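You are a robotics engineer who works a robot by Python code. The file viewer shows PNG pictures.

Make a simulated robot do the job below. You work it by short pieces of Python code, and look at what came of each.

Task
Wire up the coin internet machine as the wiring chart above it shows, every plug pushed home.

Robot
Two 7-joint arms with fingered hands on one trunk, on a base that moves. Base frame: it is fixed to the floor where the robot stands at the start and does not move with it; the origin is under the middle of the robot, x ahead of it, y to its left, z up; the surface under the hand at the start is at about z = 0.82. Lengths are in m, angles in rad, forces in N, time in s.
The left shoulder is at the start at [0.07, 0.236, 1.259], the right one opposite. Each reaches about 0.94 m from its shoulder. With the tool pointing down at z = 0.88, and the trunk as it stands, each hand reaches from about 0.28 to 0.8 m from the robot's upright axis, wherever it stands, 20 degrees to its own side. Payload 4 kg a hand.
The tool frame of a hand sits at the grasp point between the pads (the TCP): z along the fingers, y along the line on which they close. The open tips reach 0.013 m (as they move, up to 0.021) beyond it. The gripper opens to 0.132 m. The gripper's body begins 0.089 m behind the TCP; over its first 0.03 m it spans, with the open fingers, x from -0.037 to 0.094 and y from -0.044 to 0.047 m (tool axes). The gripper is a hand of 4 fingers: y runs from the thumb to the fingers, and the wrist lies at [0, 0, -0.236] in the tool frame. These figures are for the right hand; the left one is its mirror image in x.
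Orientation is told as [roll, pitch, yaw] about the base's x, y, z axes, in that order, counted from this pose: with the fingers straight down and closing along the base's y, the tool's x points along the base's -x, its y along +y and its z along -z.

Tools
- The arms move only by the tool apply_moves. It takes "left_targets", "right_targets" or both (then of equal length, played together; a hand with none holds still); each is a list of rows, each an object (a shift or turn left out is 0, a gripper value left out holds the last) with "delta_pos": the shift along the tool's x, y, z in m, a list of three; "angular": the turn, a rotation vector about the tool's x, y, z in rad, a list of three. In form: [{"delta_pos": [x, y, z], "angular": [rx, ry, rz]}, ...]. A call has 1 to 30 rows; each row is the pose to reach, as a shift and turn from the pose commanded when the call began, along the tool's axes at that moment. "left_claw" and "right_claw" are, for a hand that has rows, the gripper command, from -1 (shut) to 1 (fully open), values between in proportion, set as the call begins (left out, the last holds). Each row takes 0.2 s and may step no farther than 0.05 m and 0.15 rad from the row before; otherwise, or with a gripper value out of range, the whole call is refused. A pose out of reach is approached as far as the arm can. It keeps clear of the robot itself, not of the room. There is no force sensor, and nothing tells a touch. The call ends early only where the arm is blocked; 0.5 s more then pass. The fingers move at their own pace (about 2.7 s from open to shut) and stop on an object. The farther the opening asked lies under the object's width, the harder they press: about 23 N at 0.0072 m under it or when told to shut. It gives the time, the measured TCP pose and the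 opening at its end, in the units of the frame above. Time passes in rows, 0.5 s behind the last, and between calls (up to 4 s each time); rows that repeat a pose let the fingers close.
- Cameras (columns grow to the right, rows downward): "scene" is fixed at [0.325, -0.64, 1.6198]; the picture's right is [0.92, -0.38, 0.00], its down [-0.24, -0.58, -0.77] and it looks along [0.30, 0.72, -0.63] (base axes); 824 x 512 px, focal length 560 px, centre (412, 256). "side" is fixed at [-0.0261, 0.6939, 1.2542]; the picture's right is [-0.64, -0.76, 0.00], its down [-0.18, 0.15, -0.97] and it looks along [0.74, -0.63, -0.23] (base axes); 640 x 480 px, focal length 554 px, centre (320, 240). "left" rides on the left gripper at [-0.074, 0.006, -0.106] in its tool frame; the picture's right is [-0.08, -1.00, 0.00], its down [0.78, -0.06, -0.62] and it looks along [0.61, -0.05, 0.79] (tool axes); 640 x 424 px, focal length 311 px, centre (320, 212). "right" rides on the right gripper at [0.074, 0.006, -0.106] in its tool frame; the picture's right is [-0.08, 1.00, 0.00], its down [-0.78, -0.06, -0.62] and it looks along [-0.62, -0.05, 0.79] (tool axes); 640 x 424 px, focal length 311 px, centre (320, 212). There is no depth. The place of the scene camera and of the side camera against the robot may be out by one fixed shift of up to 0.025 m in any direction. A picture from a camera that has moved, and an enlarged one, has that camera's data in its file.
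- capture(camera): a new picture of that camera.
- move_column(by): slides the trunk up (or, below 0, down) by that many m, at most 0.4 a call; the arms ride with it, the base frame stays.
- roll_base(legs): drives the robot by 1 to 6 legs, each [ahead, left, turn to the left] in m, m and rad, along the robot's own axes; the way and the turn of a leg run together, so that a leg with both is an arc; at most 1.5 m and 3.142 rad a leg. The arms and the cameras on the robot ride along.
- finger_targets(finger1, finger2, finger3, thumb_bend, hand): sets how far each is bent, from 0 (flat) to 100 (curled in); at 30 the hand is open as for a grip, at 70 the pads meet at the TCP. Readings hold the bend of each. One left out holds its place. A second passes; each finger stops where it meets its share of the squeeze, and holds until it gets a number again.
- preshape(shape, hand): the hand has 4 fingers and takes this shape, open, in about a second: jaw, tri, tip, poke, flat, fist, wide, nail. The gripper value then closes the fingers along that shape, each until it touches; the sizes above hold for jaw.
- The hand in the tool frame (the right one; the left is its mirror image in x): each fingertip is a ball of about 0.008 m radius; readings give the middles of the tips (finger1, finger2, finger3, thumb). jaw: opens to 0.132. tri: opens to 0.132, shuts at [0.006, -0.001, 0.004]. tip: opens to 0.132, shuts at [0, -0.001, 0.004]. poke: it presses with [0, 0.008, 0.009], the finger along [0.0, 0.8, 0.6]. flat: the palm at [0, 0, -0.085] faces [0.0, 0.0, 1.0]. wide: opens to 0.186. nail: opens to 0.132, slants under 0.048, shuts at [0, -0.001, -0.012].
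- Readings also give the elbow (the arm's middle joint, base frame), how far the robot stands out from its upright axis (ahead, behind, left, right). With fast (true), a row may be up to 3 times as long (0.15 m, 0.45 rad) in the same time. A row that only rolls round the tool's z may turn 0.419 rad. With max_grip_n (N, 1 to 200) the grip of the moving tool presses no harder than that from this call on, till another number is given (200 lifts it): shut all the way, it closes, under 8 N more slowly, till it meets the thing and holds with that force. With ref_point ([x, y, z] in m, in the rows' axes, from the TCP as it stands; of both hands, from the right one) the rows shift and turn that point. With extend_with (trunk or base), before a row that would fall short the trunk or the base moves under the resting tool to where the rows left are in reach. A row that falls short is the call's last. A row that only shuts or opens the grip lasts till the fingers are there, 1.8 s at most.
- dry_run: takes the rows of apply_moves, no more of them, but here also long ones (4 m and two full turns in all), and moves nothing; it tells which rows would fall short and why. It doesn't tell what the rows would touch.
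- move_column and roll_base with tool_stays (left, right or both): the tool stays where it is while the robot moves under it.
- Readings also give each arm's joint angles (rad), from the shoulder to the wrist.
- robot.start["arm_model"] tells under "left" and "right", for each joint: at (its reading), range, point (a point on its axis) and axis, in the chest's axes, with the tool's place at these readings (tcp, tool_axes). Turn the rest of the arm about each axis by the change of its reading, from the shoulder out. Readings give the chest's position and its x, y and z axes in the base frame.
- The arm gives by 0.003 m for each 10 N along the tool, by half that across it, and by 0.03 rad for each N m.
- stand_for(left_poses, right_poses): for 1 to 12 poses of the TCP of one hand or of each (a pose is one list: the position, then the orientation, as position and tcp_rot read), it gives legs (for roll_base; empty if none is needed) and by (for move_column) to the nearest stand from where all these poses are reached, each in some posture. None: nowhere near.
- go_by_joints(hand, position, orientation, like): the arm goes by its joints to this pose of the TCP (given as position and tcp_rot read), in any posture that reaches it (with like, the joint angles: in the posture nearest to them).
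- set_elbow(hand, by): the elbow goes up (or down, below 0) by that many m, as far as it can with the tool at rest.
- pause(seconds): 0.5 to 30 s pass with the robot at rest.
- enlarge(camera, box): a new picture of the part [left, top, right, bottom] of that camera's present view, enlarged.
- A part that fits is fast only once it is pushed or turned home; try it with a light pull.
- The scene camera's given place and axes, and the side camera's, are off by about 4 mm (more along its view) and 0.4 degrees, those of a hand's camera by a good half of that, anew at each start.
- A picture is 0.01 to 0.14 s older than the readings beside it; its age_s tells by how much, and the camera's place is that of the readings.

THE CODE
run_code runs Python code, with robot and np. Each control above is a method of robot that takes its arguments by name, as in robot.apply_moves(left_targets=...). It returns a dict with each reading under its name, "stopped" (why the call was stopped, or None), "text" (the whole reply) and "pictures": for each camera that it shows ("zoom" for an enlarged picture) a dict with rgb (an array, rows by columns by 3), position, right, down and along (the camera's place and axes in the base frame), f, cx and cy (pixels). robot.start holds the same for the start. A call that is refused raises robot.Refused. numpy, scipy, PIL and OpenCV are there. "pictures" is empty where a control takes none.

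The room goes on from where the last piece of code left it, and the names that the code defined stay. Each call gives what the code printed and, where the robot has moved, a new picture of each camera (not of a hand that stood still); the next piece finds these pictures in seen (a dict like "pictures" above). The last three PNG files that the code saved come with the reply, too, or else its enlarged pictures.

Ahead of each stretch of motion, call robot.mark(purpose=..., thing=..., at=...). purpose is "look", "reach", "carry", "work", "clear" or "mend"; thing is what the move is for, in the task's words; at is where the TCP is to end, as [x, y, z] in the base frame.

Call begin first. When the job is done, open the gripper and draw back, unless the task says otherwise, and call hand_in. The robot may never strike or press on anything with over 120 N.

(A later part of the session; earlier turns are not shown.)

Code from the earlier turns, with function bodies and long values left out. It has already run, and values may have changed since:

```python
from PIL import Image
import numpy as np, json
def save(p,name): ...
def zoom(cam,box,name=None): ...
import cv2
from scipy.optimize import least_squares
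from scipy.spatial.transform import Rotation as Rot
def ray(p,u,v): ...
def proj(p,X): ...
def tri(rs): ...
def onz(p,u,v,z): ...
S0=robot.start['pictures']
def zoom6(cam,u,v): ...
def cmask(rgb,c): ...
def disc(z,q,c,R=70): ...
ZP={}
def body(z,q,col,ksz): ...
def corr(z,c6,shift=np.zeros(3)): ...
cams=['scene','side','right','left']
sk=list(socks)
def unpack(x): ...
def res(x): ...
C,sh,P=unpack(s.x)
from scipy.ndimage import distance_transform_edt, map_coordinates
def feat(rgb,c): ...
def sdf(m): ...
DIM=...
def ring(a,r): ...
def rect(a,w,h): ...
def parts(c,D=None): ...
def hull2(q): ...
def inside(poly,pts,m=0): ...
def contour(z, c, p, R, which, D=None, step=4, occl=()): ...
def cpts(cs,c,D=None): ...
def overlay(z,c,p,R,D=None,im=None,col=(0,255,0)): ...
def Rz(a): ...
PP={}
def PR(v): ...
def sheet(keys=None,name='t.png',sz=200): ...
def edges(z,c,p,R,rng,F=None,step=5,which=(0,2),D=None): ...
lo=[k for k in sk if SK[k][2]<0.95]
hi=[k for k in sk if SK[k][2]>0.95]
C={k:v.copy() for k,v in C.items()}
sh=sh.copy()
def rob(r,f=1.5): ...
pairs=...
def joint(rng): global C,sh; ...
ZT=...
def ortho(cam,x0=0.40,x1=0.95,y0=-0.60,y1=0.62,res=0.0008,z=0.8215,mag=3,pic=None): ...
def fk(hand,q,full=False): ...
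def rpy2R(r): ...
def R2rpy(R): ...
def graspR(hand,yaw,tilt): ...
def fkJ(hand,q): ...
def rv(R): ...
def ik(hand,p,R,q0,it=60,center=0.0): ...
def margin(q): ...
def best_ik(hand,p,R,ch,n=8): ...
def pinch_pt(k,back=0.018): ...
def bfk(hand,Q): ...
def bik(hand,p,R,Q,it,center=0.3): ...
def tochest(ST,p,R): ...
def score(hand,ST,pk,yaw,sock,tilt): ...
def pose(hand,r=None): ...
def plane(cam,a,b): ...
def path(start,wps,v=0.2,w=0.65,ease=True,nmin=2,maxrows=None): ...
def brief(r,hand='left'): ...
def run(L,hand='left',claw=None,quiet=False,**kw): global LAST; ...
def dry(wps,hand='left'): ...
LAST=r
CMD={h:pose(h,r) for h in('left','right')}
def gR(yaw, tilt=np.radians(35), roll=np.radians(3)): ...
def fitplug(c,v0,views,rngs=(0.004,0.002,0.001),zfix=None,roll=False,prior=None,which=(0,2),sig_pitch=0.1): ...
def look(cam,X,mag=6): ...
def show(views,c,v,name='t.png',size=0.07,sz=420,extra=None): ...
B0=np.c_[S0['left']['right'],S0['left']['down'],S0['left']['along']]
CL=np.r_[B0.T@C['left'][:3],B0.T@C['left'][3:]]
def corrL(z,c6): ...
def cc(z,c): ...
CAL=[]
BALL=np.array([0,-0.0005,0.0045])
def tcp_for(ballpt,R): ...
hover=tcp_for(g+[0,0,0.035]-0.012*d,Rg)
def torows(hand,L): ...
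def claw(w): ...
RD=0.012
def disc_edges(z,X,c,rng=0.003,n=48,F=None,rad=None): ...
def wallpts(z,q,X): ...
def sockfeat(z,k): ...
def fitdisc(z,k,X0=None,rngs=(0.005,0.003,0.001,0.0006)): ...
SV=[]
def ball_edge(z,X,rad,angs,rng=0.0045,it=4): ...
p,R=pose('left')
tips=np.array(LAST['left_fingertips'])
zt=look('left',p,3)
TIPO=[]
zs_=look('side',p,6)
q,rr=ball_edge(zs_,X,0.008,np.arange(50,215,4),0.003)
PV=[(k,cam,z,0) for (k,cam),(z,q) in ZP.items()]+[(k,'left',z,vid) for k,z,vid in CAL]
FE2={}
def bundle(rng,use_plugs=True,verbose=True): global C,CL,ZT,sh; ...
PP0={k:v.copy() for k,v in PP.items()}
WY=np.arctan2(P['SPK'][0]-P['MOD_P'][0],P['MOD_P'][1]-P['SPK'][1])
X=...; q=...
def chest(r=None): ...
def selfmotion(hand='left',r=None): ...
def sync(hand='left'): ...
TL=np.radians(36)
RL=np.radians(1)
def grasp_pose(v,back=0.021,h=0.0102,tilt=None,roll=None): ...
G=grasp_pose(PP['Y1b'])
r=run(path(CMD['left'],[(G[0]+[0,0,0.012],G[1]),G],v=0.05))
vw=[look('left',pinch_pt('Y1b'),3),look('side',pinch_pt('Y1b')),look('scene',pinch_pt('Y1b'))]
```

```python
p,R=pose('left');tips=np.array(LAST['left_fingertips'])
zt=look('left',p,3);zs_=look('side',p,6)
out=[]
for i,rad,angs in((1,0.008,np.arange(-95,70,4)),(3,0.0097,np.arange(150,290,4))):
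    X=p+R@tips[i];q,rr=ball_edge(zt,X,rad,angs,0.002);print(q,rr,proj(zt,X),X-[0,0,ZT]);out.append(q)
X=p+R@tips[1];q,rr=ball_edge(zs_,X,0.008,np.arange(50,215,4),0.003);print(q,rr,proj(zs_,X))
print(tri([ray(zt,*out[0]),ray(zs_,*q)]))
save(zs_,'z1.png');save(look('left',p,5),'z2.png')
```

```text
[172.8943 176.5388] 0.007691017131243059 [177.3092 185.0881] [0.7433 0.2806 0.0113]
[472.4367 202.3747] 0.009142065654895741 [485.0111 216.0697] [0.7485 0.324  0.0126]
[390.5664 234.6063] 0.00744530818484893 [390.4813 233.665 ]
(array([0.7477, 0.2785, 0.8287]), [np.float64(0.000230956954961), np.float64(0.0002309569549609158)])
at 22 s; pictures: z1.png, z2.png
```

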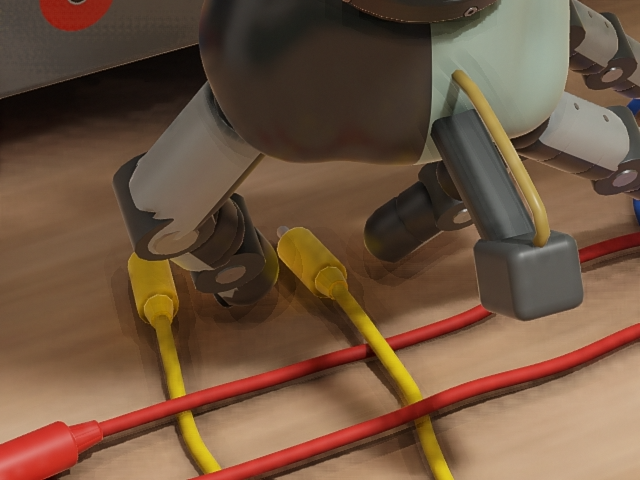

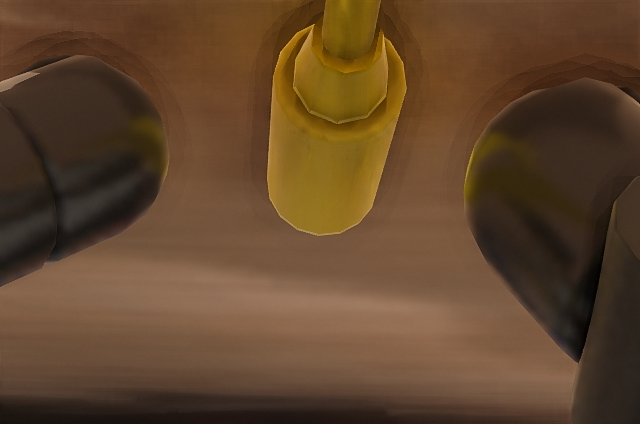

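```python
for (cam,z,X,q,vid),q2 in zip(TIPO[:2],out):
    print((q-[z['cx'],z['cy']])/z['f']*134,(q2-[zt['cx'],zt['cy']])/zt['f']*134,z['f'],zt['f'],z['cx'],z['cy'],zt['cx'],zt['cy'])
    B=np.c_[z['right'],z['down'],z['along']];print('tip in cam before',B.T@(X-z['position']))
z=zt['raw'];B=np.c_[z['right'],z['down'],z['along']]
for i in(1,3): print('tip in cam now',B.T@(p+R@tips[i]-z['position']))
print('cam in tool',R.T@(z['position']-p),R.T@B)
z=S0['left'];p_,R_=pose('left',robot.start);B=np.c_[z['right'],z['down'],z['along']];print('cam in tool',R_.T@(z['position']-p_),R_.T@B)
print(CL,TIPO[0][3],TIPO[1][3])
```

```text
[-22.8381 -14.043 ] [-22.9471 -13.9554] 933.5 929.1 312.5 273.6 332.0 273.3
tip in cam before [-0.0183 -0.0118  0.1324]
[ 21.0707 -10.3193] [ 20.2546 -10.2292] 933.5 929.1 312.5 273.6 332.0 273.3
tip in cam before [ 0.0247 -0.0081  0.1347]
tip in cam now [-0.0187 -0.0103  0.1317]
tip in cam now [ 0.0248 -0.006   0.1323]
cam in tool [-0.0742  0.0075 -0.1052] [[-0.0783  0.7855  0.614 ]
 [-0.997  -0.0619 -0.048 ]
 [ 0.0003 -0.6158  0.788 ]]
cam in tool [-0.0738  0.0048 -0.1043] [[-0.0772  0.7858  0.6136]
 [-0.997  -0.0604 -0.0482]
 [-0.0009 -0.6155  0.7881]]
[ 0.0032  0.0023  0.0009  0.0016 -0.0005 -0.001 ] [153.4005 175.7703] [459.2872 201.7117]
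at 22 s; pictures: none, as the robot has not moved
```

```python
def pnp(views,c6=None,sig=(0.002,0.003)):
    # views: [(socket, raw picture, edge points)] -> extra correction of the hand camera
    def rs(x):
        r=[]
        for k,z,q in views:
            w=wallpts(corrL(z,CL+x),q,P[k]);e=np.linalg.norm(w,axis=1);r.append(rob((e-e.mean()*0.9-RD*0.1)/0.0003))
        return np.concatenate(r+[x[:3]/sig[0],x[3:]/sig[1]])
    return least_squares(rs,np.zeros(6),x_scale=1e-3).x
vs=[]
for k in('C_P','C_N','C_T','P9','P12'):
    z=look('left',P[k]);f=fitdisc(z,k)
    print(k,np.round((f[0]-P[k])*1000,2),round(f[1]*1000,2),len(f[2]),round(f[3]*1000,2));vs.append((k,z['raw'],f[2][::2]));SV.append((k,'left',z['raw'],f[2][::2],3))
print(pnp(vs))
CAMT=np.array([-0.074,0.006,-0.106])
def campose():
    z=robot.capture(camera='left')['pictures']['left'];B=np.c_[z['right'],z['down'],z['along']]
    u,_,vt=np.linalg.svd(B@BT.T);R=u@vt
    return z['position']-R@CAMT,R
p_,R_=pose('left');z=zt['raw'];B1_=R_.T@np.c_[z['right'],z['down'],z['along']]
p_,R_=pose('left',robot.start);B2_=R_.T@B0;u,_,vt=np.linalg.svd(B1_+B2_);BT=u@vt
pc,Rc=campose();print('by camera',pc,'reading',pose('left')[0],'commanded',CMD['left'][0])
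z=TIPO[0][1];B=np.c_[z['right'],z['down'],z['along']];print('hover by camera',z['position']-B@BT.T@CAMT,'planned',hover)
```

```text
C_P [ 0.01 -0.33 -1.79] 12.15 72 0.04
C_N [ 0.   -0.16 -1.67] 12.07 72 0.05
C_T [ 0.   -0.05 -1.61] 12.03 72 0.04
P9 [ 0.02 -0.93 -2.03] 12.17 72 0.03
P12 [ 0.03 -1.17 -2.11] 12.19 48 0.03
[-0.0002  0.0013 -0.0012 -0.0009  0.0017  0.0014]
by camera [0.7435 0.2998 0.8345] reading [0.7434 0.3013 0.8352] commanded [0.7419 0.3017 0.8341]
hover by camera [0.729  0.3045 0.8699] planned [0.7311 0.3042 0.8673]
at 22 s; pictures: 223_zoom.png, 225_zoom.png, 227_zoom.png
```

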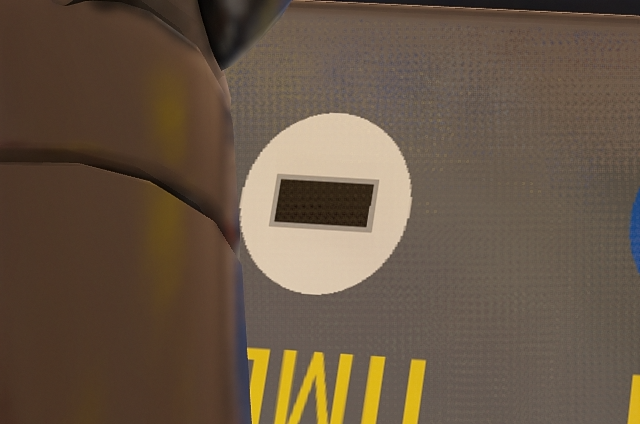

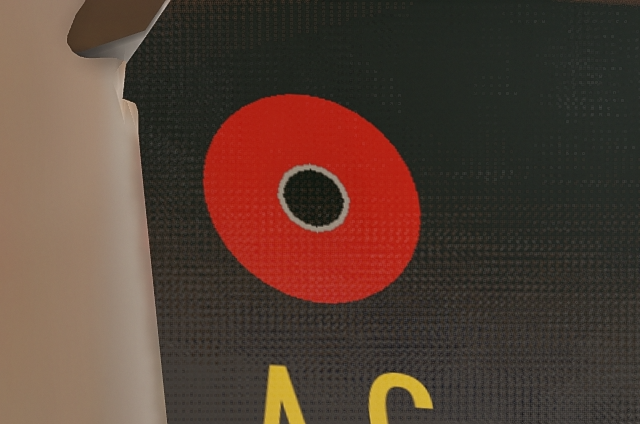

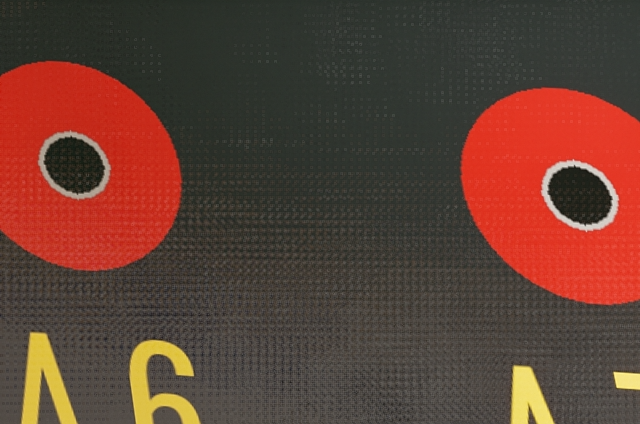

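```python
p,R=CMD['left'];Gp=(p+[-0.0005,0,-0.0012],R)
r=run([Gp]*5,claw=-1.0);print(r['left_fingertips'],r['left_bend'])
save(look('side',p,6),'z1.png');save(look('left',p,4),'z2.png')
```

```text
t 23.1 stopped None | pos [0.7426 0.3042 0.8364] err mm [1.2 2.5 3.5] rot err [ 0.0057 -0.0036  0.0072] | grip 0.0007 q [0.883, 1.335, -2.255, 1.482, 0.34, -0.403, 0.508] chest z 1.4495
[[-0.0226, 0.1028, -0.0115], [0.0, 0.0056, 0.0059], [0.0231, 0.1015, -0.0124], [0.0003, -0.0146, 0.0041]] [1.0, 71.0, 1.0, 67.0]
at 24 s; pictures: scene, left, side, z1.png, z2.png
```

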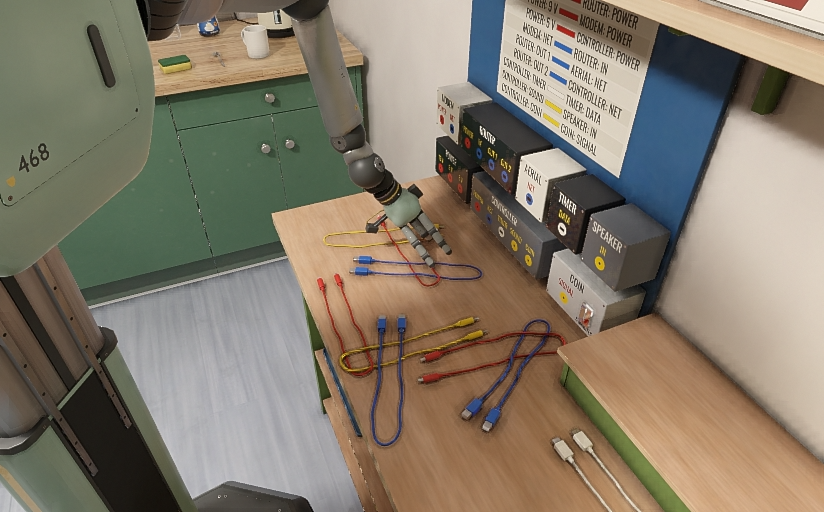

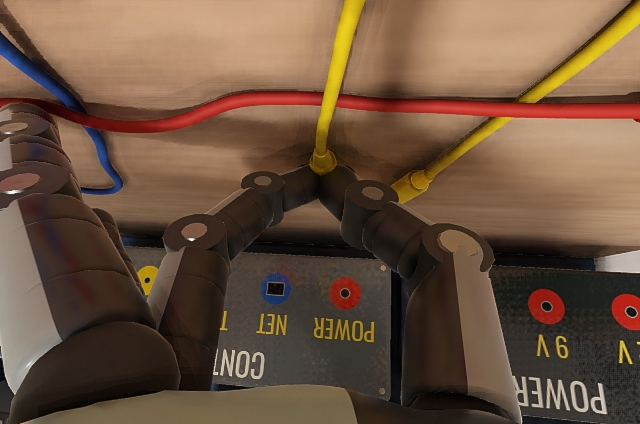

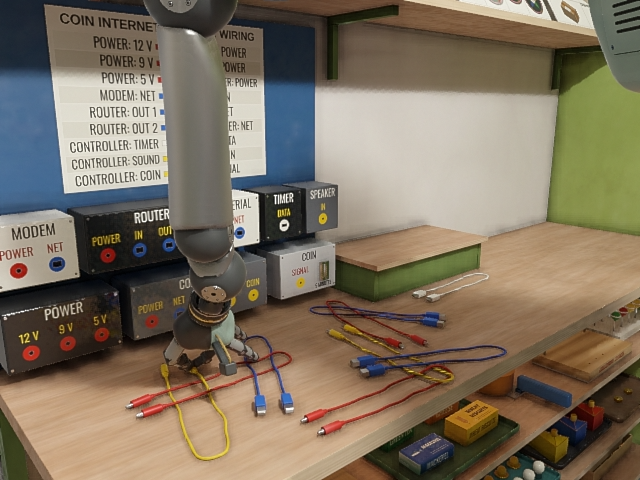

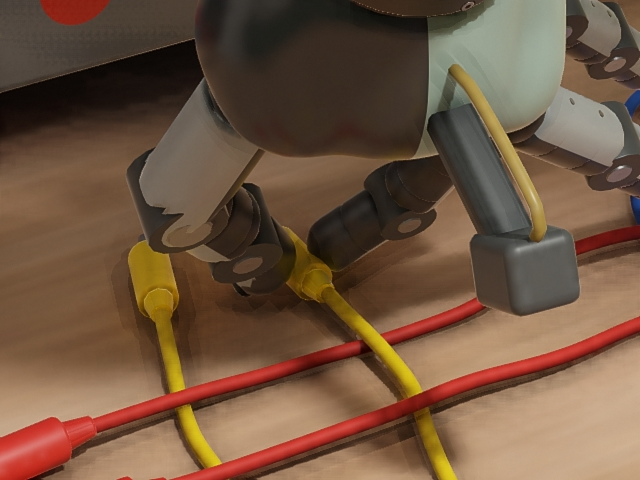

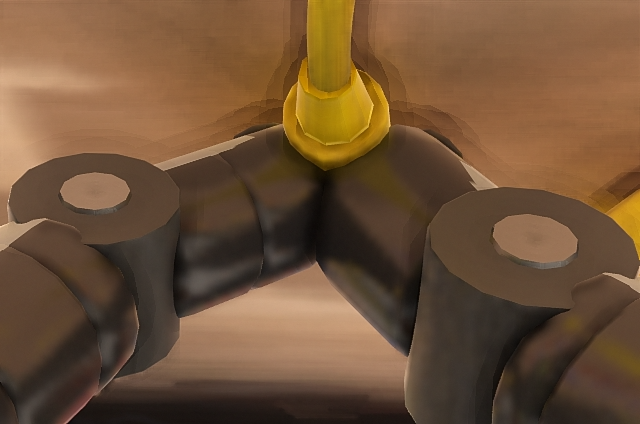

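```python
p,R=CMD['left']
robot.mark(purpose='carry',thing='yellow lead plug',at=(p+[0,0,0.016]).tolist())
r=run([(p+[0,0,0.004*i],R) for i in(1,2,3,4)]);print(r['left_fingertips'],r['left_bend'])
save(look('side',p,6),'z1.png');save(look('left',pose('left')[0],4),'z2.png')
```

```text
t 25.0 stopped None | pos [0.7427 0.3014 0.8469] err mm [ 1.3 -0.3 -2. ] rot err [-0.0013  0.0054  0.0024] | grip 0.0001 q [0.841, 1.382, -2.162, 1.525, 0.305, -0.389, 0.466] chest z 1.4512
[[-0.0232, 0.0932, -0.0036], [0.0003, -0.0007, 0.0046], [0.023, 0.0889, -0.0011], [0.0004, -0.009, 0.0016]] [10.0, 73.0, 14.0, 69.0]
at 25 s; pictures: scene, left, side, z1.png, z2.png
```

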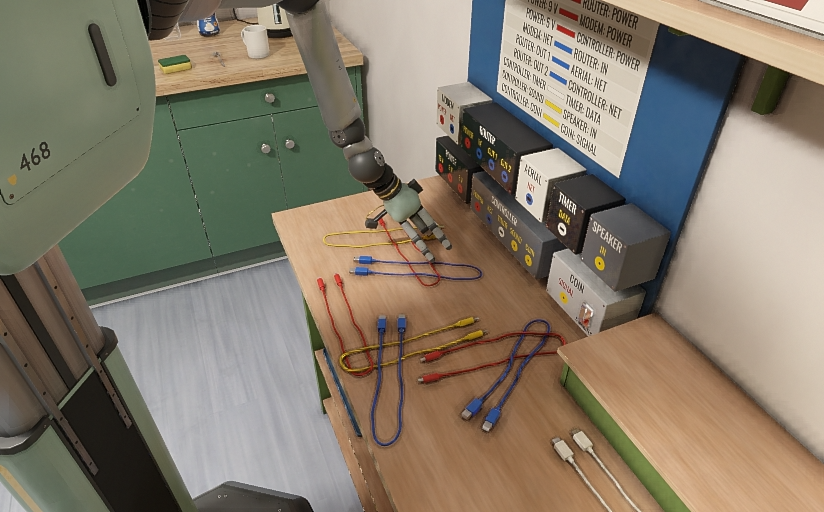

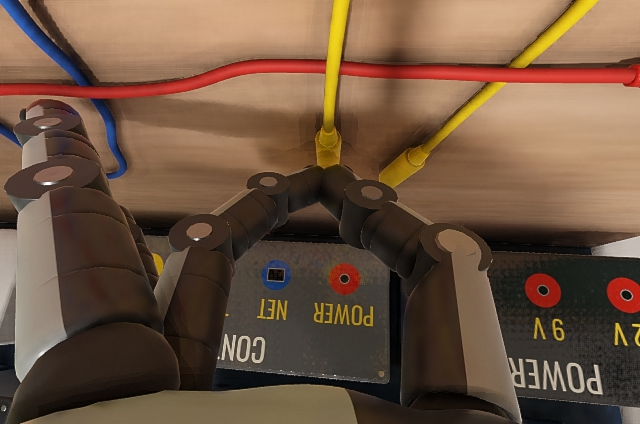

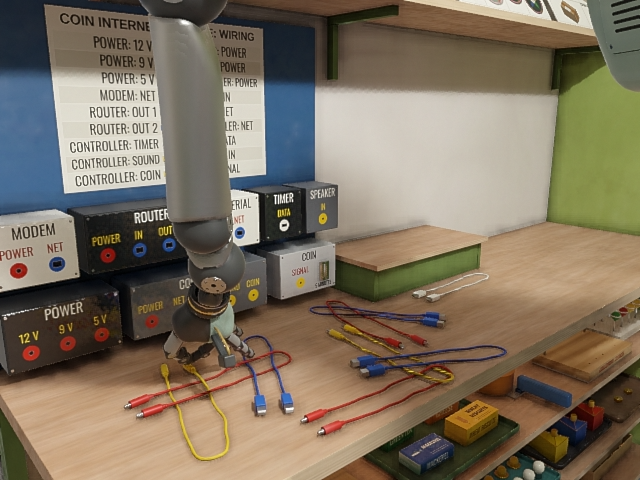

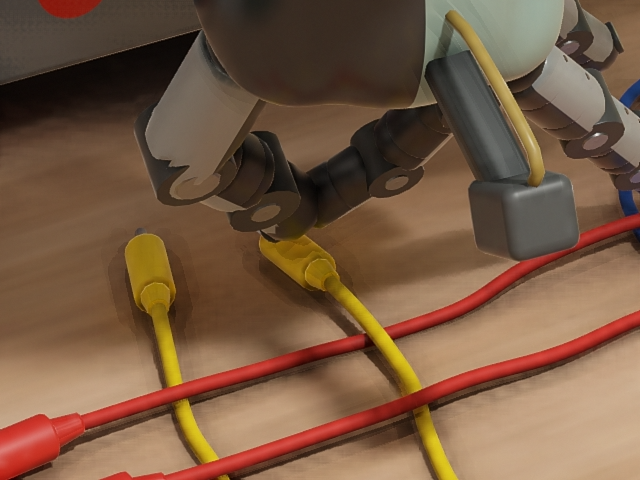

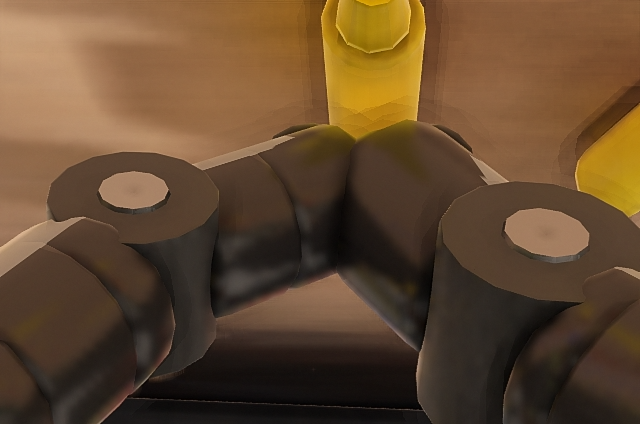

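```python
p,R=CMD['left']
robot.mark(purpose='mend',thing='yellow lead plug',at=(p+[0,0,0.022]).tolist())
r=run(path(CMD['left'],[(p+[-0.004,0,0.022],R)],v=0.08));print(r['left_fingertips'],r['left_bend'])
r=robot.preshape(shape='nail',hand='left');LAST=r;print(r['left_fingertips'],r['left_bend'],r['left_grip_width'])
r=run([CMD['left']],claw=claw(0.022));print(r['left_fingertips'],r['left_bend'])
save(look('side',pose('left')[0],6),'z1.png');save(look('left',pose('left')[0],2.5),'z2.png')
```

```text
t 26.3 stopped None | pos [0.739  0.3026 0.8689] err mm [ 1.6  0.9 -2. ] rot err [-0.0014  0.0044  0.0044] | grip 0.0001 q [0.869, 1.456, -2.14, 1.606, 0.272, -0.396, 0.424] chest z 1.4512
[[-0.0226, 0.091, -0.0017], [0.0003, -0.0007, 0.0046], [0.0225, 0.0867, -0.0002], [0.0006, -0.0073, 0.0024]] [14.0, 73.0, 16.0, 69.0]
[[-0.0232, 0.0981, -0.0079], [0.0004, 0.0708, 0.0074], [0.0232, 0.1005, -0.0089], [0.0, -0.0678, 0.0067]] [5.0, 32.0, 3.0, 33.0] 0.1309
t 30.3 stopped None | pos [0.7387 0.3029 0.8687] err mm [ 1.3  1.2 -2.2] rot err [-0.0013  0.0054  0.0044] | grip 0.0237 q [0.869, 1.456, -2.142, 1.606, 0.274, -0.396, 0.424] chest z 1.4512
[[-0.0233, 0.1015, -0.0113], [-0.0005, 0.019, -0.0103], [0.0226, 0.1023, -0.0126], [0.0001, -0.0224, -0.0117]] [1.0, 69.0, 1.0, 51.0]
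at 30 s; pictures: scene, left, side, z1.png, z2.png
```

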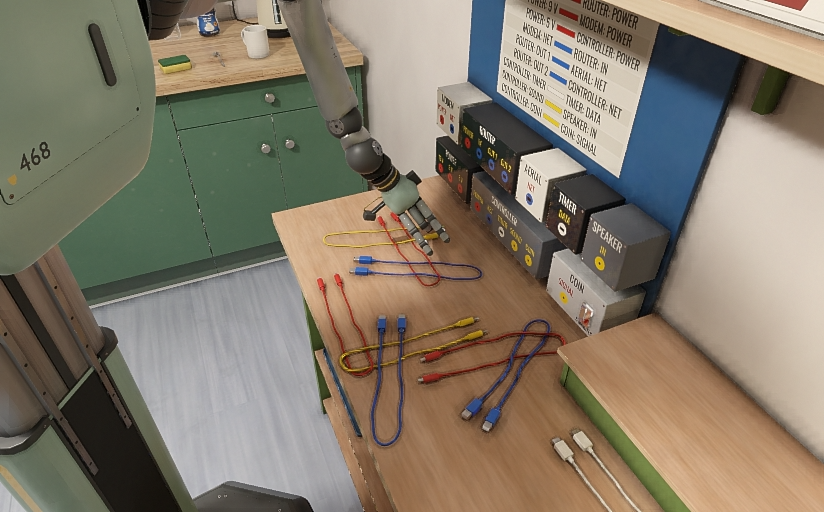

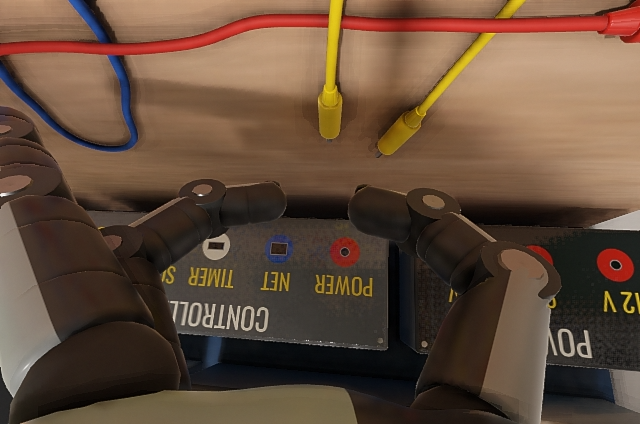

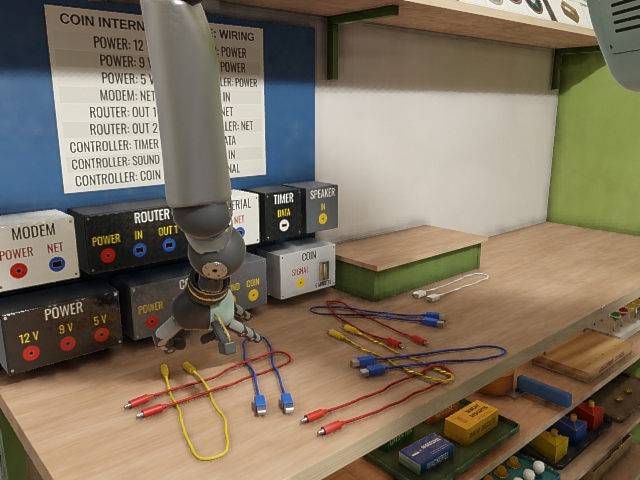

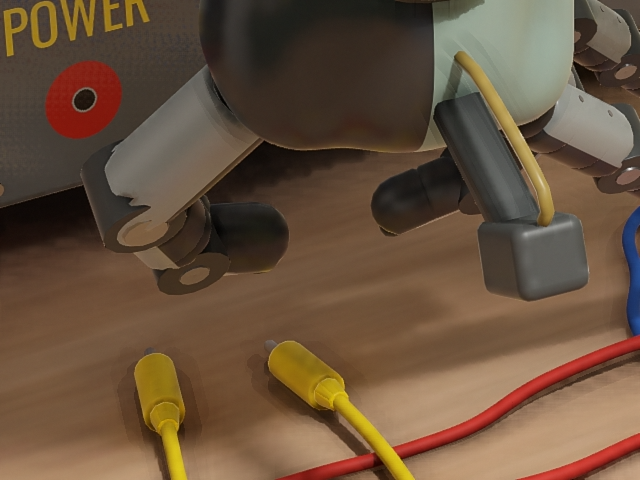

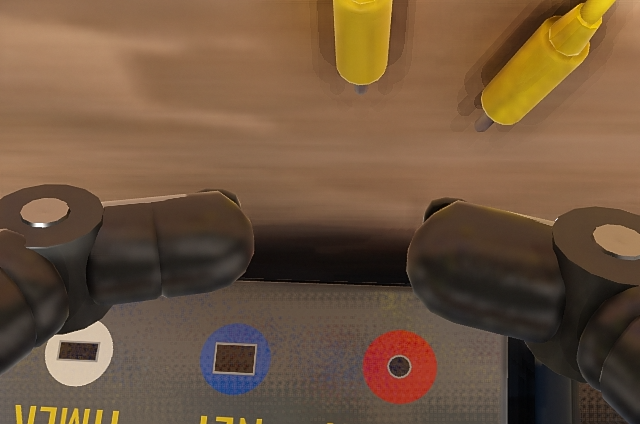

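```python
p,R=pose('left');tips=np.array(LAST['left_fingertips'])
def crop(z,X,size,sz=400):
    q=proj(z,X);s=size*z['f']/((X-z['position'])@z['along'])
    return cv2.resize(cv2.getRectSubPix(z['rgb'],(int(s),int(s)),(float(q[0]),float(q[1]))),(sz,sz),interpolation=cv2.INTER_CUBIC if s<sz else cv2.INTER_AREA)
def gam(im,g=0.6): return (255*(im/255.)**g).astype(np.uint8)
rows=[]
for cam in('left','side','scene'):
    rows.append(np.hstack([crop(look(cam,p+R@t,5 if cam=='left' else 6),p+R@t,0.036 if cam=='left' else 0.05) for t in tips]))
Image.fromarray(gam(np.vstack(rows))).save('t.png')
a=zoom('right',[85,170,192,241]);b=zoom('right',[465,90,572,161])
Image.fromarray(gam(np.hstack([a['rgb'],b['rgb']]))).save('z1.png')
```

```text
at 30 s; pictures: t.png, z1.png
```

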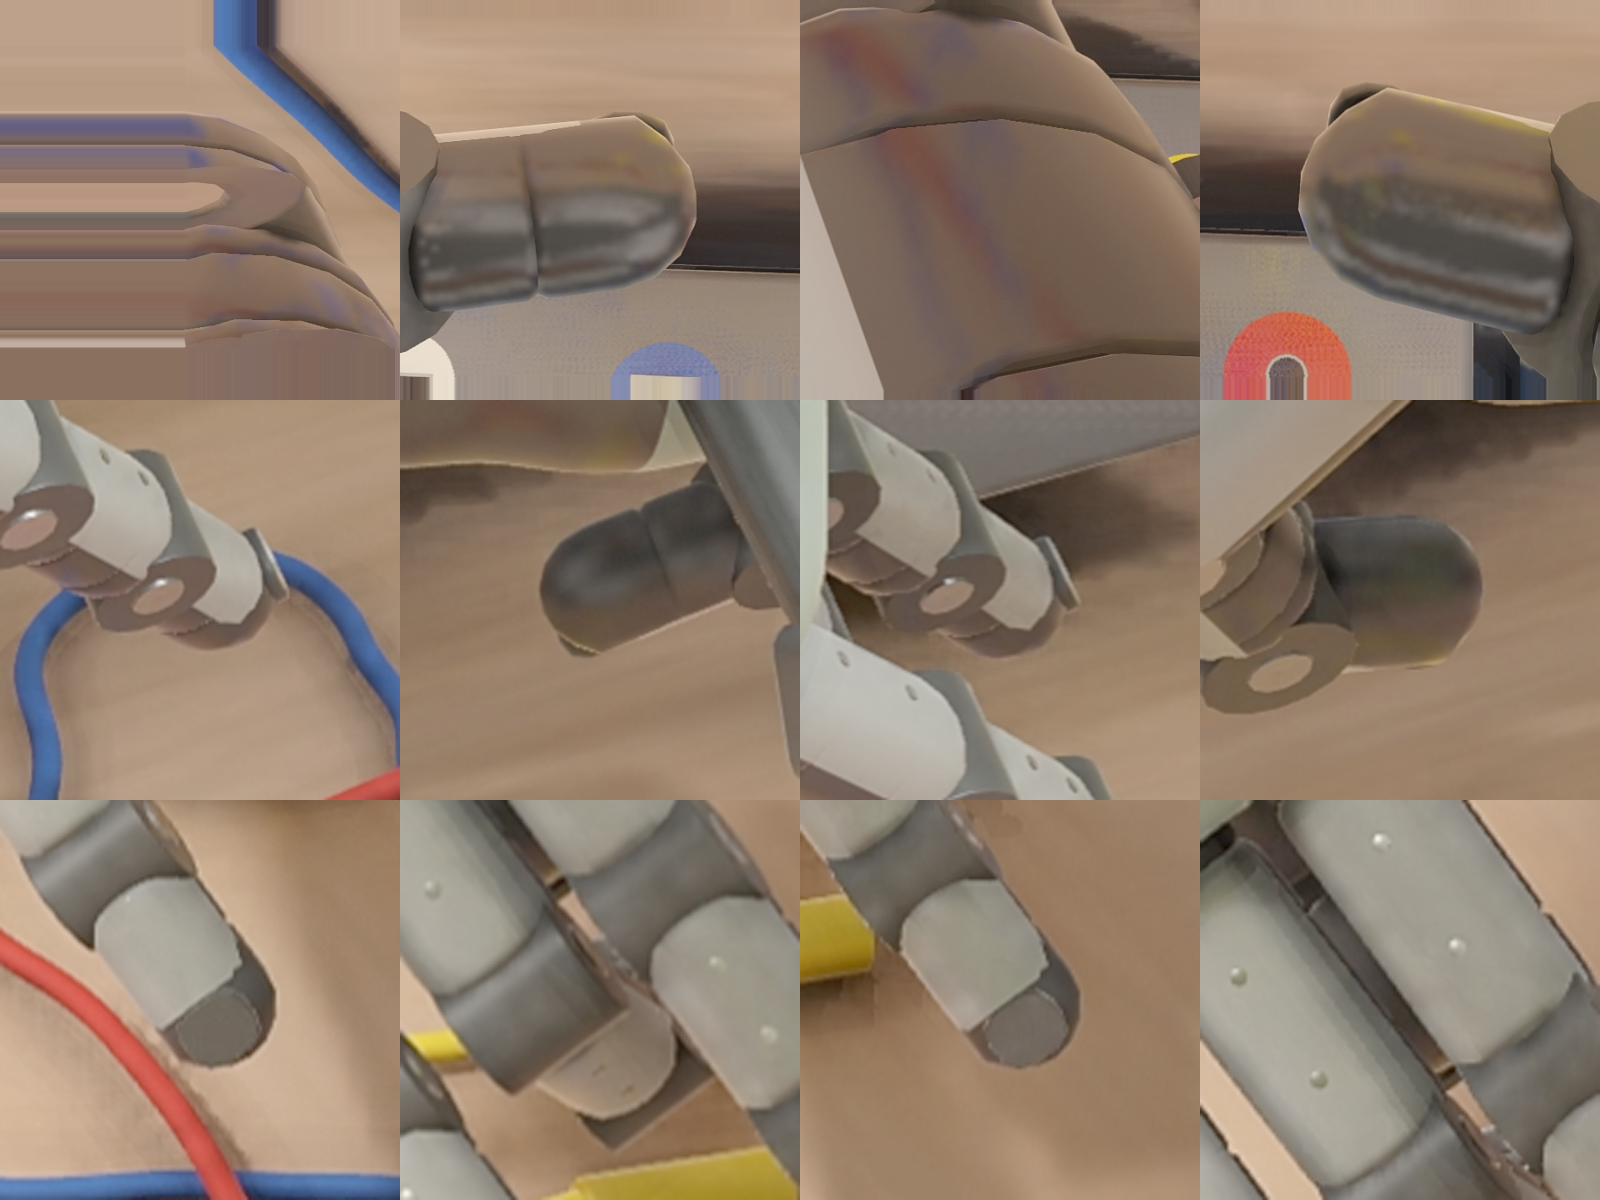

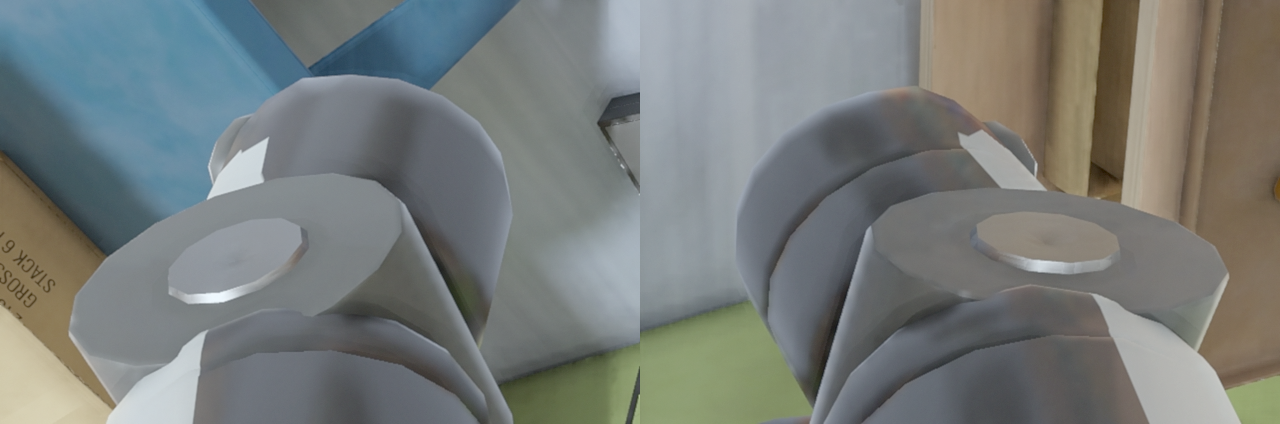

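```python
def camfix(keys_,verbose=True,add=None):
    """pose of the hand camera from the sockets that it sees; returns extra correction"""
    vs=[];base=cc(robot.capture(camera='left')['pictures']['left'],'left')
    for k in keys_:
        u,v=proj(base,P[k])
        if not(15<u<625 and 15<v<385): continue
        d=(P[k]-base['position'])@base['along']
        z=look('left',P[k],min(6,max(2.5,d/0.035)));f=fitdisc(z,k)
        if f is None or len(f[2])<34 or f[3]>0.00012: 
            if verbose: print(k,'skipped',None if f is None else (len(f[2]),f[3]))
            continue
        if verbose: print(k,np.round((f[0]-P[k])*1000,2),round(f[1]*1000,2),len(f[2]),round(f[3]*1000,2))
        vs.append((k,z['raw'],f[2][::2]))
        if add is not None: SV.append((k,'left',z['raw'],f[2][::2],add))
    return pnp(vs,sig=(0.001,0.002)) if vs else np.zeros(6)
def lookL(X,mag,dx):
    z=look('left',X,mag);q=corrL(z['raw'],CL+dx);q['raw']=z['raw'];q['cam']='left';return q
dx=camfix(['C_P','C_N','C_T','P9','P12'],add=4);print(dx)
ims=[]
for k,y0 in(('Y1b',3),('Y1a',-18)):
    vw=[lookL(pinch_pt(k,0.012),4,dx),look('side',pinch_pt(k))]
    v0=PP[k].copy();v0[3]=np.radians(y0)
    if k=='Y1b': v0[1]+=0.005
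    v,info=fitplug('y',v0,vw,zfix=ZT+0.0052,rngs=(0.005,0.003,0.0015,0.001));PP[k]=v;print(k,v[:3],np.degrees(v[3:]),info);ims.append(show(vw,'y',v,None))
Image.fromarray(np.vstack(ims)).save('t.png')
```

```text
C_P [-0.05  1.99 -0.72] 12.17 72 0.05
C_N [-0.05  2.04 -0.63] 12.03 72 0.05
C_T [-0.05  2.06 -0.68] 12.07 52 0.04
P9 skipped (26, 3.15763223954898e-05)
P12 [-0.05  2.36 -0.8 ] 12.27 72 0.03
[-0.0015  0.0005  0.0001 -0.0004 -0.0019  0.0008]
Y1b [0.7642 0.304  0.8254] [-3.445   3.0688 -0.    ] [(119, 0.09), (50, 0.09)]
Y1a [0.7814 0.3358 0.8254] [-18.7375  -0.126   -0.    ] [(126, 0.12), (41, 0.12)]
at 30 s; pictures: t.png
```

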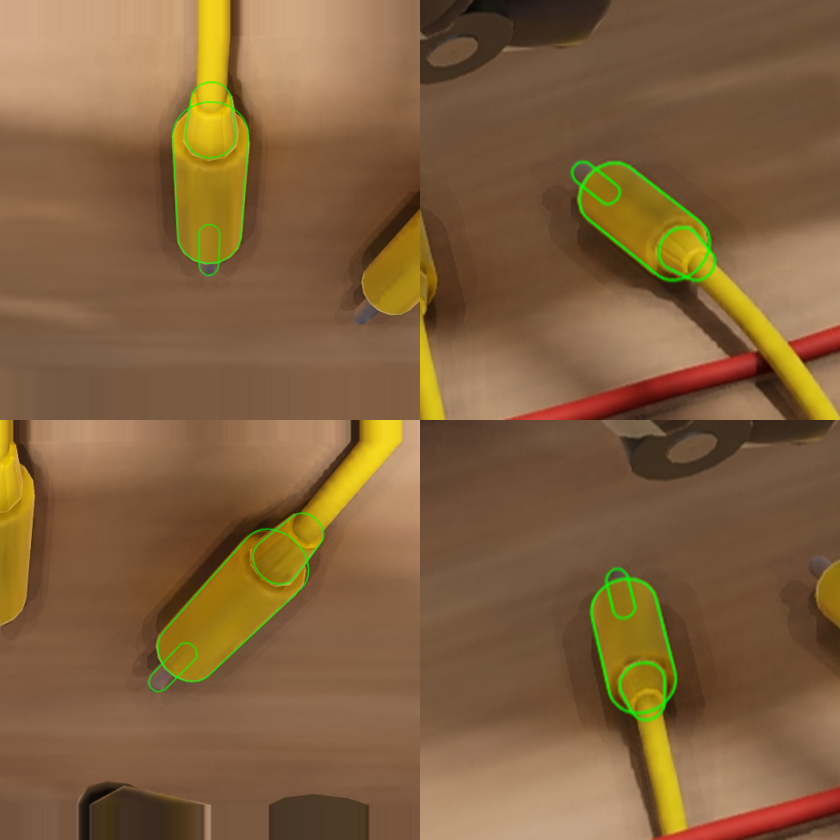

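```python
import inspect
# fingertips against the nominal mount (free of reading noise)
z=TIPO[0][1];B=np.c_[z['right'],z['down'],z['along']]
TIPO=[('left',z,z['position']+B@BT.T@(np.array(t)-CAMT),TIPO[i][3],2) for i,t in enumerate(([0,0.0204,0.0049],[0.0002,-0.0228,0.0043]))]+TIPO[2:]
def bundle(rng,verbose=True):
    global C,sh,CL,ZT
    vids=sorted(set(v[4] for v in SV if v[1]=='left')|set(v[3] for v in PV if v[1]=='left'))
    def cam_of(z,cam,C,sh,CL,VN,vid):
        if cam=='left': return corrL(z,CL+VN[vid])
        return corr(z,C[cam],sh if cam in('scene','side') else 0)
    E=[];ks=list(PP0)
    for n,(k,cam,z,vid) in enumerate(PV):
        c=k[0].lower();p,R=PR(PP0[k]);q=cc(z,cam) if cam!='left' else corrL(z,CL+VNs.get(vid,0))
        if n not in FE2: FE2[n]=feat(z['rgb'],c)
        cs,tg=edges(q,c,p,R,rng,FE2[n],step=8 if cam!='left' else 14)
        if len(cs)>3: E.append((k,cam,z,vid,cpts(cs,c),cs[:,4:6],tg,((p-q['position'])@q['along'])/q['f']))
    n0=27;n1=n0+3*len(sk);n2=n1+5*len(ks)
    def un(x):
        return ({c:x[6*i:6*i+6] for i,c in enumerate(cams[:3])},x[24:27],x[18:24],{k:x[n0+3*i:n0+3+3*i] for i,k in enumerate(sk)},
          {k:np.r_[x[n1+5*i:n1+5+5*i],0] for i,k in enumerate(ks)},{v:x[n2+6*i:n2+6+6*i] for i,v in enumerate(vids)},x[-1])
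    def rs(x):
        C,sh,CL,Ps,Pp,VN,zt=un(x);r=[]
        for k,cam,z,q,vid in SV:
            zz=cam_of(z,cam,C,sh,CL,VN,vid);w=wallpts(zz,q,Ps[k]);e=np.linalg.norm(w,axis=1);e=e-e.mean()*0.9-RD*0.1-0.00002
            r.append(rob(e/(0.0003 if cam!='scene' else 0.0006)))
        for k,cam,z,vid,X,n,tg,s in E:
            zz=cam_of(z,cam,C,sh,CL,VN,vid);p,R=PR(Pp[k]);r.append(rob(((proj(zz,p+X@R.T)-tg)*n).sum(1)*s/0.0006))
        for cam,z,X,q,vid in TIPO:
            zz=cam_of(z,cam,C,sh,CL,{v:np.zeros(6) for v in vids},vid);r.append((proj(zz,X)-q)*((X-z['position'])@z['along'])/z['f']/(0.0003 if cam=='left' else 0.001))
        for c in cams[:3]:
            f=1 if c in('scene','side') else 0.7
            r+=[C[c][:3]/(0.003*f),C[c][3:]/(0.005*f)]
        r+=[CL[:3]/0.002,CL[3:]/0.003,sh/0.015]
        for v in vids: r+=[VN[v][:3]/0.0011,VN[v][3:]/0.002]
        for L_ in(lo,hi):
            zz=np.array([Ps[k][2] for k in L_]);r.append((zz-zz.mean())/0.0001)
        A=np.array([Ps[k] for k in sk]);co=np.polyfit(A[:,1],A[:,0],1);r.append((A[:,0]-np.polyval(co,A[:,1]))/0.0001)
        r.append([(np.linalg.norm(Ps[a]-Ps[b])-0.055)/0.0001 for a,b in pairs])
        for k in ks:
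            p,R=PR(Pp[k]);c=k[0].lower()
            r.append([Pp[k][4]/0.03,rob(((p-R[:,0]*DIM[c][0]/2)[2]-DIM[c][2]/2-zt)/0.0003)])
        return np.concatenate(r)
    x0=np.concatenate([C[c] for c in cams[:3]]+[CL,sh]+[P[k] for k in sk]+[PP0[k][:5] for k in ks]+[VNs.get(v,np.zeros(6)) for v in vids]+[[ZT]])
    s=least_squares(rs,x0,x_scale=0.001,max_nfev=12)
    Cn,sh,CL,Ps,Pp,VN,ZT=un(s.x);C.update(Cn);P.update(Ps);PP0.update(Pp);VNs.update(VN)
    print('med',np.median(abs(s.fun)),'ZT',ZT,'CL',CL,'sh',sh)
    if verbose:
        for v in vids: print(v,VN[v])
VNs={};old=P['C_P'].copy()
bundle(0.002,False);bundle(0.0012)
dP=P['C_P']-old;print('frame moved',dP,P['C_C'],P['MOD_P'],P['SPK'])
WY=np.arctan2(P['SPK'][0]-P['MOD_P'][0],P['MOD_P'][1]-P['SPK'][1]);NW=np.array([np.cos(WY),np.sin(WY),0]);LW=np.array([-np.sin(WY),np.cos(WY),0]);print(np.degrees(WY))
for k in PP0:
    if k not in('Y1b',): PP[k]=PP0[k].copy()
PP['Y1b'][:3]+=dP
def tool_from_cam(zc):
    """true TCP pose from a corrected hand-camera picture"""
    B=np.c_[zc['right'],zc['down'],zc['along']];u,_,vt=np.linalg.svd(B);B=u@vt
    Bn=B@Rot.from_rotvec(-CL[3:]).as_matrix();R=Bn@BT.T
    return zc['position']-Bn@CL[:3]-R@CAMT,R
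def measure(c,v0,socks_=(),fixed=('side','scene'),zfix=None,rngs=(0.005,0.003,0.0015,0.0008),roll=False,prior=None,mag=4,name='t.png',sig_pitch=0.15,verbose=True,size=0.07,extra=None,hand=True):
    """joint fit of one plug and the hand camera's pose"""
    v0=np.array(v0,float);p,R=PR(v0);ctr=p-R[:,0]*0.01
    base=robot.capture(camera='left')['pictures']['left'];bc=cc(base,'left')
    # prior for the camera: mean of its given place and the TCP reading
    B=np.c_[base['right'],base['down'],base['along']];pt,Rt=pose('left')
    d0=np.r_[0.5*B.T@(pt+Rt@CAMT-base['position']),0.5*B.T@rv(Rt@BT@B.T)]
    sv=[]
    for k in socks_:
        u,w=proj(bc,P[k])
        if not(15<u<625 and 15<w<385): continue
        d=(P[k]-bc['position'])@bc['along'];z=lookL(P[k],min(6,max(2.5,d/0.035)),d0);f=fitdisc(z,k)
        if f is not None and len(f[2])>=30 and f[3]<0.00012 and abs(f[1]-0.01215)<0.0006: sv.append((k,z['raw'],f[2][::2]))
    views=([lookL(ctr,mag,d0)] if hand else [])+[look(cam,ctr) for cam in fixed];F=[feat(z['rgb'],c) for z in views]
    def vw(z,dx):
        if z['cam']!='left': return z
        q=corrL(z['raw'],CL+dx);q['raw']=z['raw'];q['cam']='left';return q
    def rsock(dx):
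        r=[(dx[:3]-d0[:3])/0.0009,(dx[3:]-d0[3:])/0.0015]
        for k,z,q in sv:
            e=np.linalg.norm(wallpts(corrL(z,CL+dx),q,P[k]),axis=1);r.append(rob((e-e.mean()*0.9-RD*0.1)/0.0003))
        return r
    dx=least_squares(lambda x:np.concatenate(rsock(x)),d0,x_scale=1e-3).x;x=np.r_[v0,dx]
    for rng in rngs:
        p,R=PR(x[:6]);E=[]
        for z,f in zip(views,F):
            zz=vw(z,x[6:]);cs,tg=edges(zz,c,p,R,rng,f,step=4)
            if len(cs)>2: E.append((z,cpts(cs,c),cs[:,4:6],tg,((p-zz['position'])@zz['along'])/zz['f'],1/np.sqrt(max(len(cs),60)/60)))
        def ers(x):
            p,R=PR(x[:6]);return [((proj(vw(z,x[6:]),p+X@R.T)-tg)*n).sum(1)*s for z,X,n,tg,s,w in E]
        def rs(x):
            p,R=PR(x[:6]);r=[e[5]*rob(a/0.0003,1.0) for a,e in zip(ers(x),E)]+rsock(x[6:])
            r.append([(x[5]-v0[5])/(0.3 if roll else 1e-4),(x[4]-v0[4])/sig_pitch]);r.append((x[:3]-v0[:3])/0.02)
            if zfix is not None: r.append([((p-R[:,0]*DIM[c][0]/2)[2]-zfix)/0.0004])
            if prior is not None: r.append(prior(p,R,tool_from_cam(corrL(base,CL+x[6:]))))
            return np.concatenate(r)
        x=least_squares(rs,x,x_scale=[1e-3]*3+[0.05]*3+[1e-3]*6).x
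    v=x[:6];T=tool_from_cam(corrL(base,CL+x[6:]));vs=[vw(z,x[6:]) for z in views]
    if verbose:
        print('plug',v[:3],np.round(np.degrees(v[3:]),1),[(e[0]['cam'],len(a),float(np.round(np.median(abs(a))*1000,2))) for a,e in zip(ers(x),E)],'sockets',[s[0] for s in sv])
        print('tcp',T[0],'vs cmd mm',np.round((T[0]-CMD['left'][0])*1000,1),np.round(rv(T[1]@CMD['left'][1].T),4))
    if name: show(vs,c,v,name,size=size,extra=extra,sz=480)
    return v,T,vs
LOW=['P12','P9','P5','C_P','C_N','C_T','C_S','C_C','COIN']
v,T,vs=measure('y',PP['Y1b'],LOW,('side',),zfix=ZT+0.0052)
```

```text
med 0.1561876699570826 ZT 0.8199360918218891 CL [ 0.0022  0.0028  0.0005  0.0017 -0.0005  0.0001] sh [-0.0128 -0.014  -0.0063]
med 0.15767063033366727 ZT 0.820070184633126 CL [ 0.0022  0.0027  0.0005  0.001  -0.0006 -0.    ] sh [-0.013  -0.014  -0.0062]
0 [ 0.0001  0.0002 -0.0005  0.0001  0.001  -0.0005]
1 [-0.0006  0.0001 -0.0008  0.0003 -0.0009  0.0002]
2 [ 0.0005 -0.001   0.0008  0.001  -0.0002 -0.0001]
3 [ 0.0006  0.0006 -0.0008 -0.0006  0.0014  0.0007]
4 [-0.0008 -0.0001  0.0005  0.0002 -0.002   0.    ]
frame moved [-0.0001 -0.0004 -0.0002] [0.8769 0.0932 0.8723] [0.8674 0.5155 1.0073] [ 0.8812 -0.0965  1.0073]
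1.2861977834091667
plug [0.7648 0.3035 0.8248] [-3.4  3.3 -0. ] [('left', 120, 0.08), ('side', 48, 0.11)] sockets ['P12', 'C_P', 'C_N', 'C_T']
tcp [0.7392 0.3013 0.8687] vs cmd mm [ 1.8 -0.4 -2.2] [-0.0015  0.0036  0.002 ]
at 30 s; pictures: t.png
```

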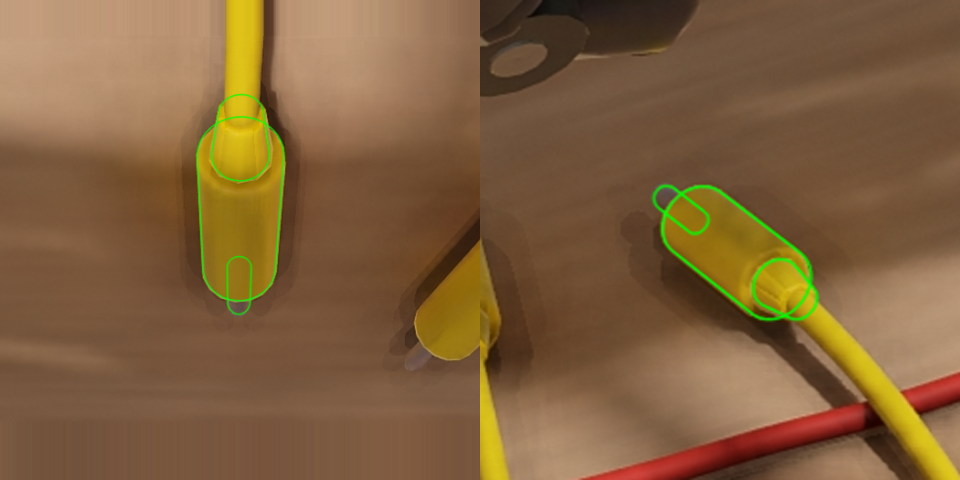

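```python
PP['Y1b']=v;CMD['left']=T
robot.mark(purpose='mend',thing='yellow lead plug',at=[0.742,0.305,0.835])
r=robot.preshape(shape='tip',hand='left');LAST=r
G=grasp_pose(v,back=0.019,h=0.0103,tilt=np.radians(33),roll=0.0)
L=path(CMD['left'],[(G[0]+[0,0,0.025],G[1])],v=0.02,nmin=11)
r=run(L+path(L[-1],[G],v=0.05),claw=claw(0.022));print(r['left_fingertips'],r['left_bend'])
v,T,vs=measure('y',v,LOW,('side',),zfix=ZT+0.0052)
print('ball line height',(T[0]+T[1]@BALL)[2]-ZT, 'ball line vs plug',PR(v)[1].T@(T[0]+T[1]@BALL-v[:3]))
```

```text
t 34.8 stopped None | pos [0.7429 0.303  0.8351] err mm [-0.5 -1.2  1. ] rot err [-0.0002 -0.003  -0.0025] | grip 0.0221 q [0.836, 1.358, -2.115, 1.511, 0.185, -0.431, 0.564] chest z 1.4512
[[-0.0233, 0.0991, -0.0088], [-0.0001, 0.019, 0.005], [0.0238, 0.1034, -0.0117], [0.0007, -0.0205, 0.0032]] [4.0, 63.0, 1.0, 63.0]
plug [0.7658 0.3034 0.8243] [-3.7  4.3 -0. ] [('left', 81, 0.12), ('side', 28, 0.08)] sockets ['P12', 'P9', 'C_P', 'C_N']
tcp [0.7427 0.3036 0.8361] vs cmd mm [-0.7 -0.6  2. ] [-0.0002 -0.0046 -0.0017]
ball line height 0.012308824220825909 ball line vs plug [-0.0211 -0.0007  0.0065]
at 35 s; pictures: scene, left, side, t.png
```

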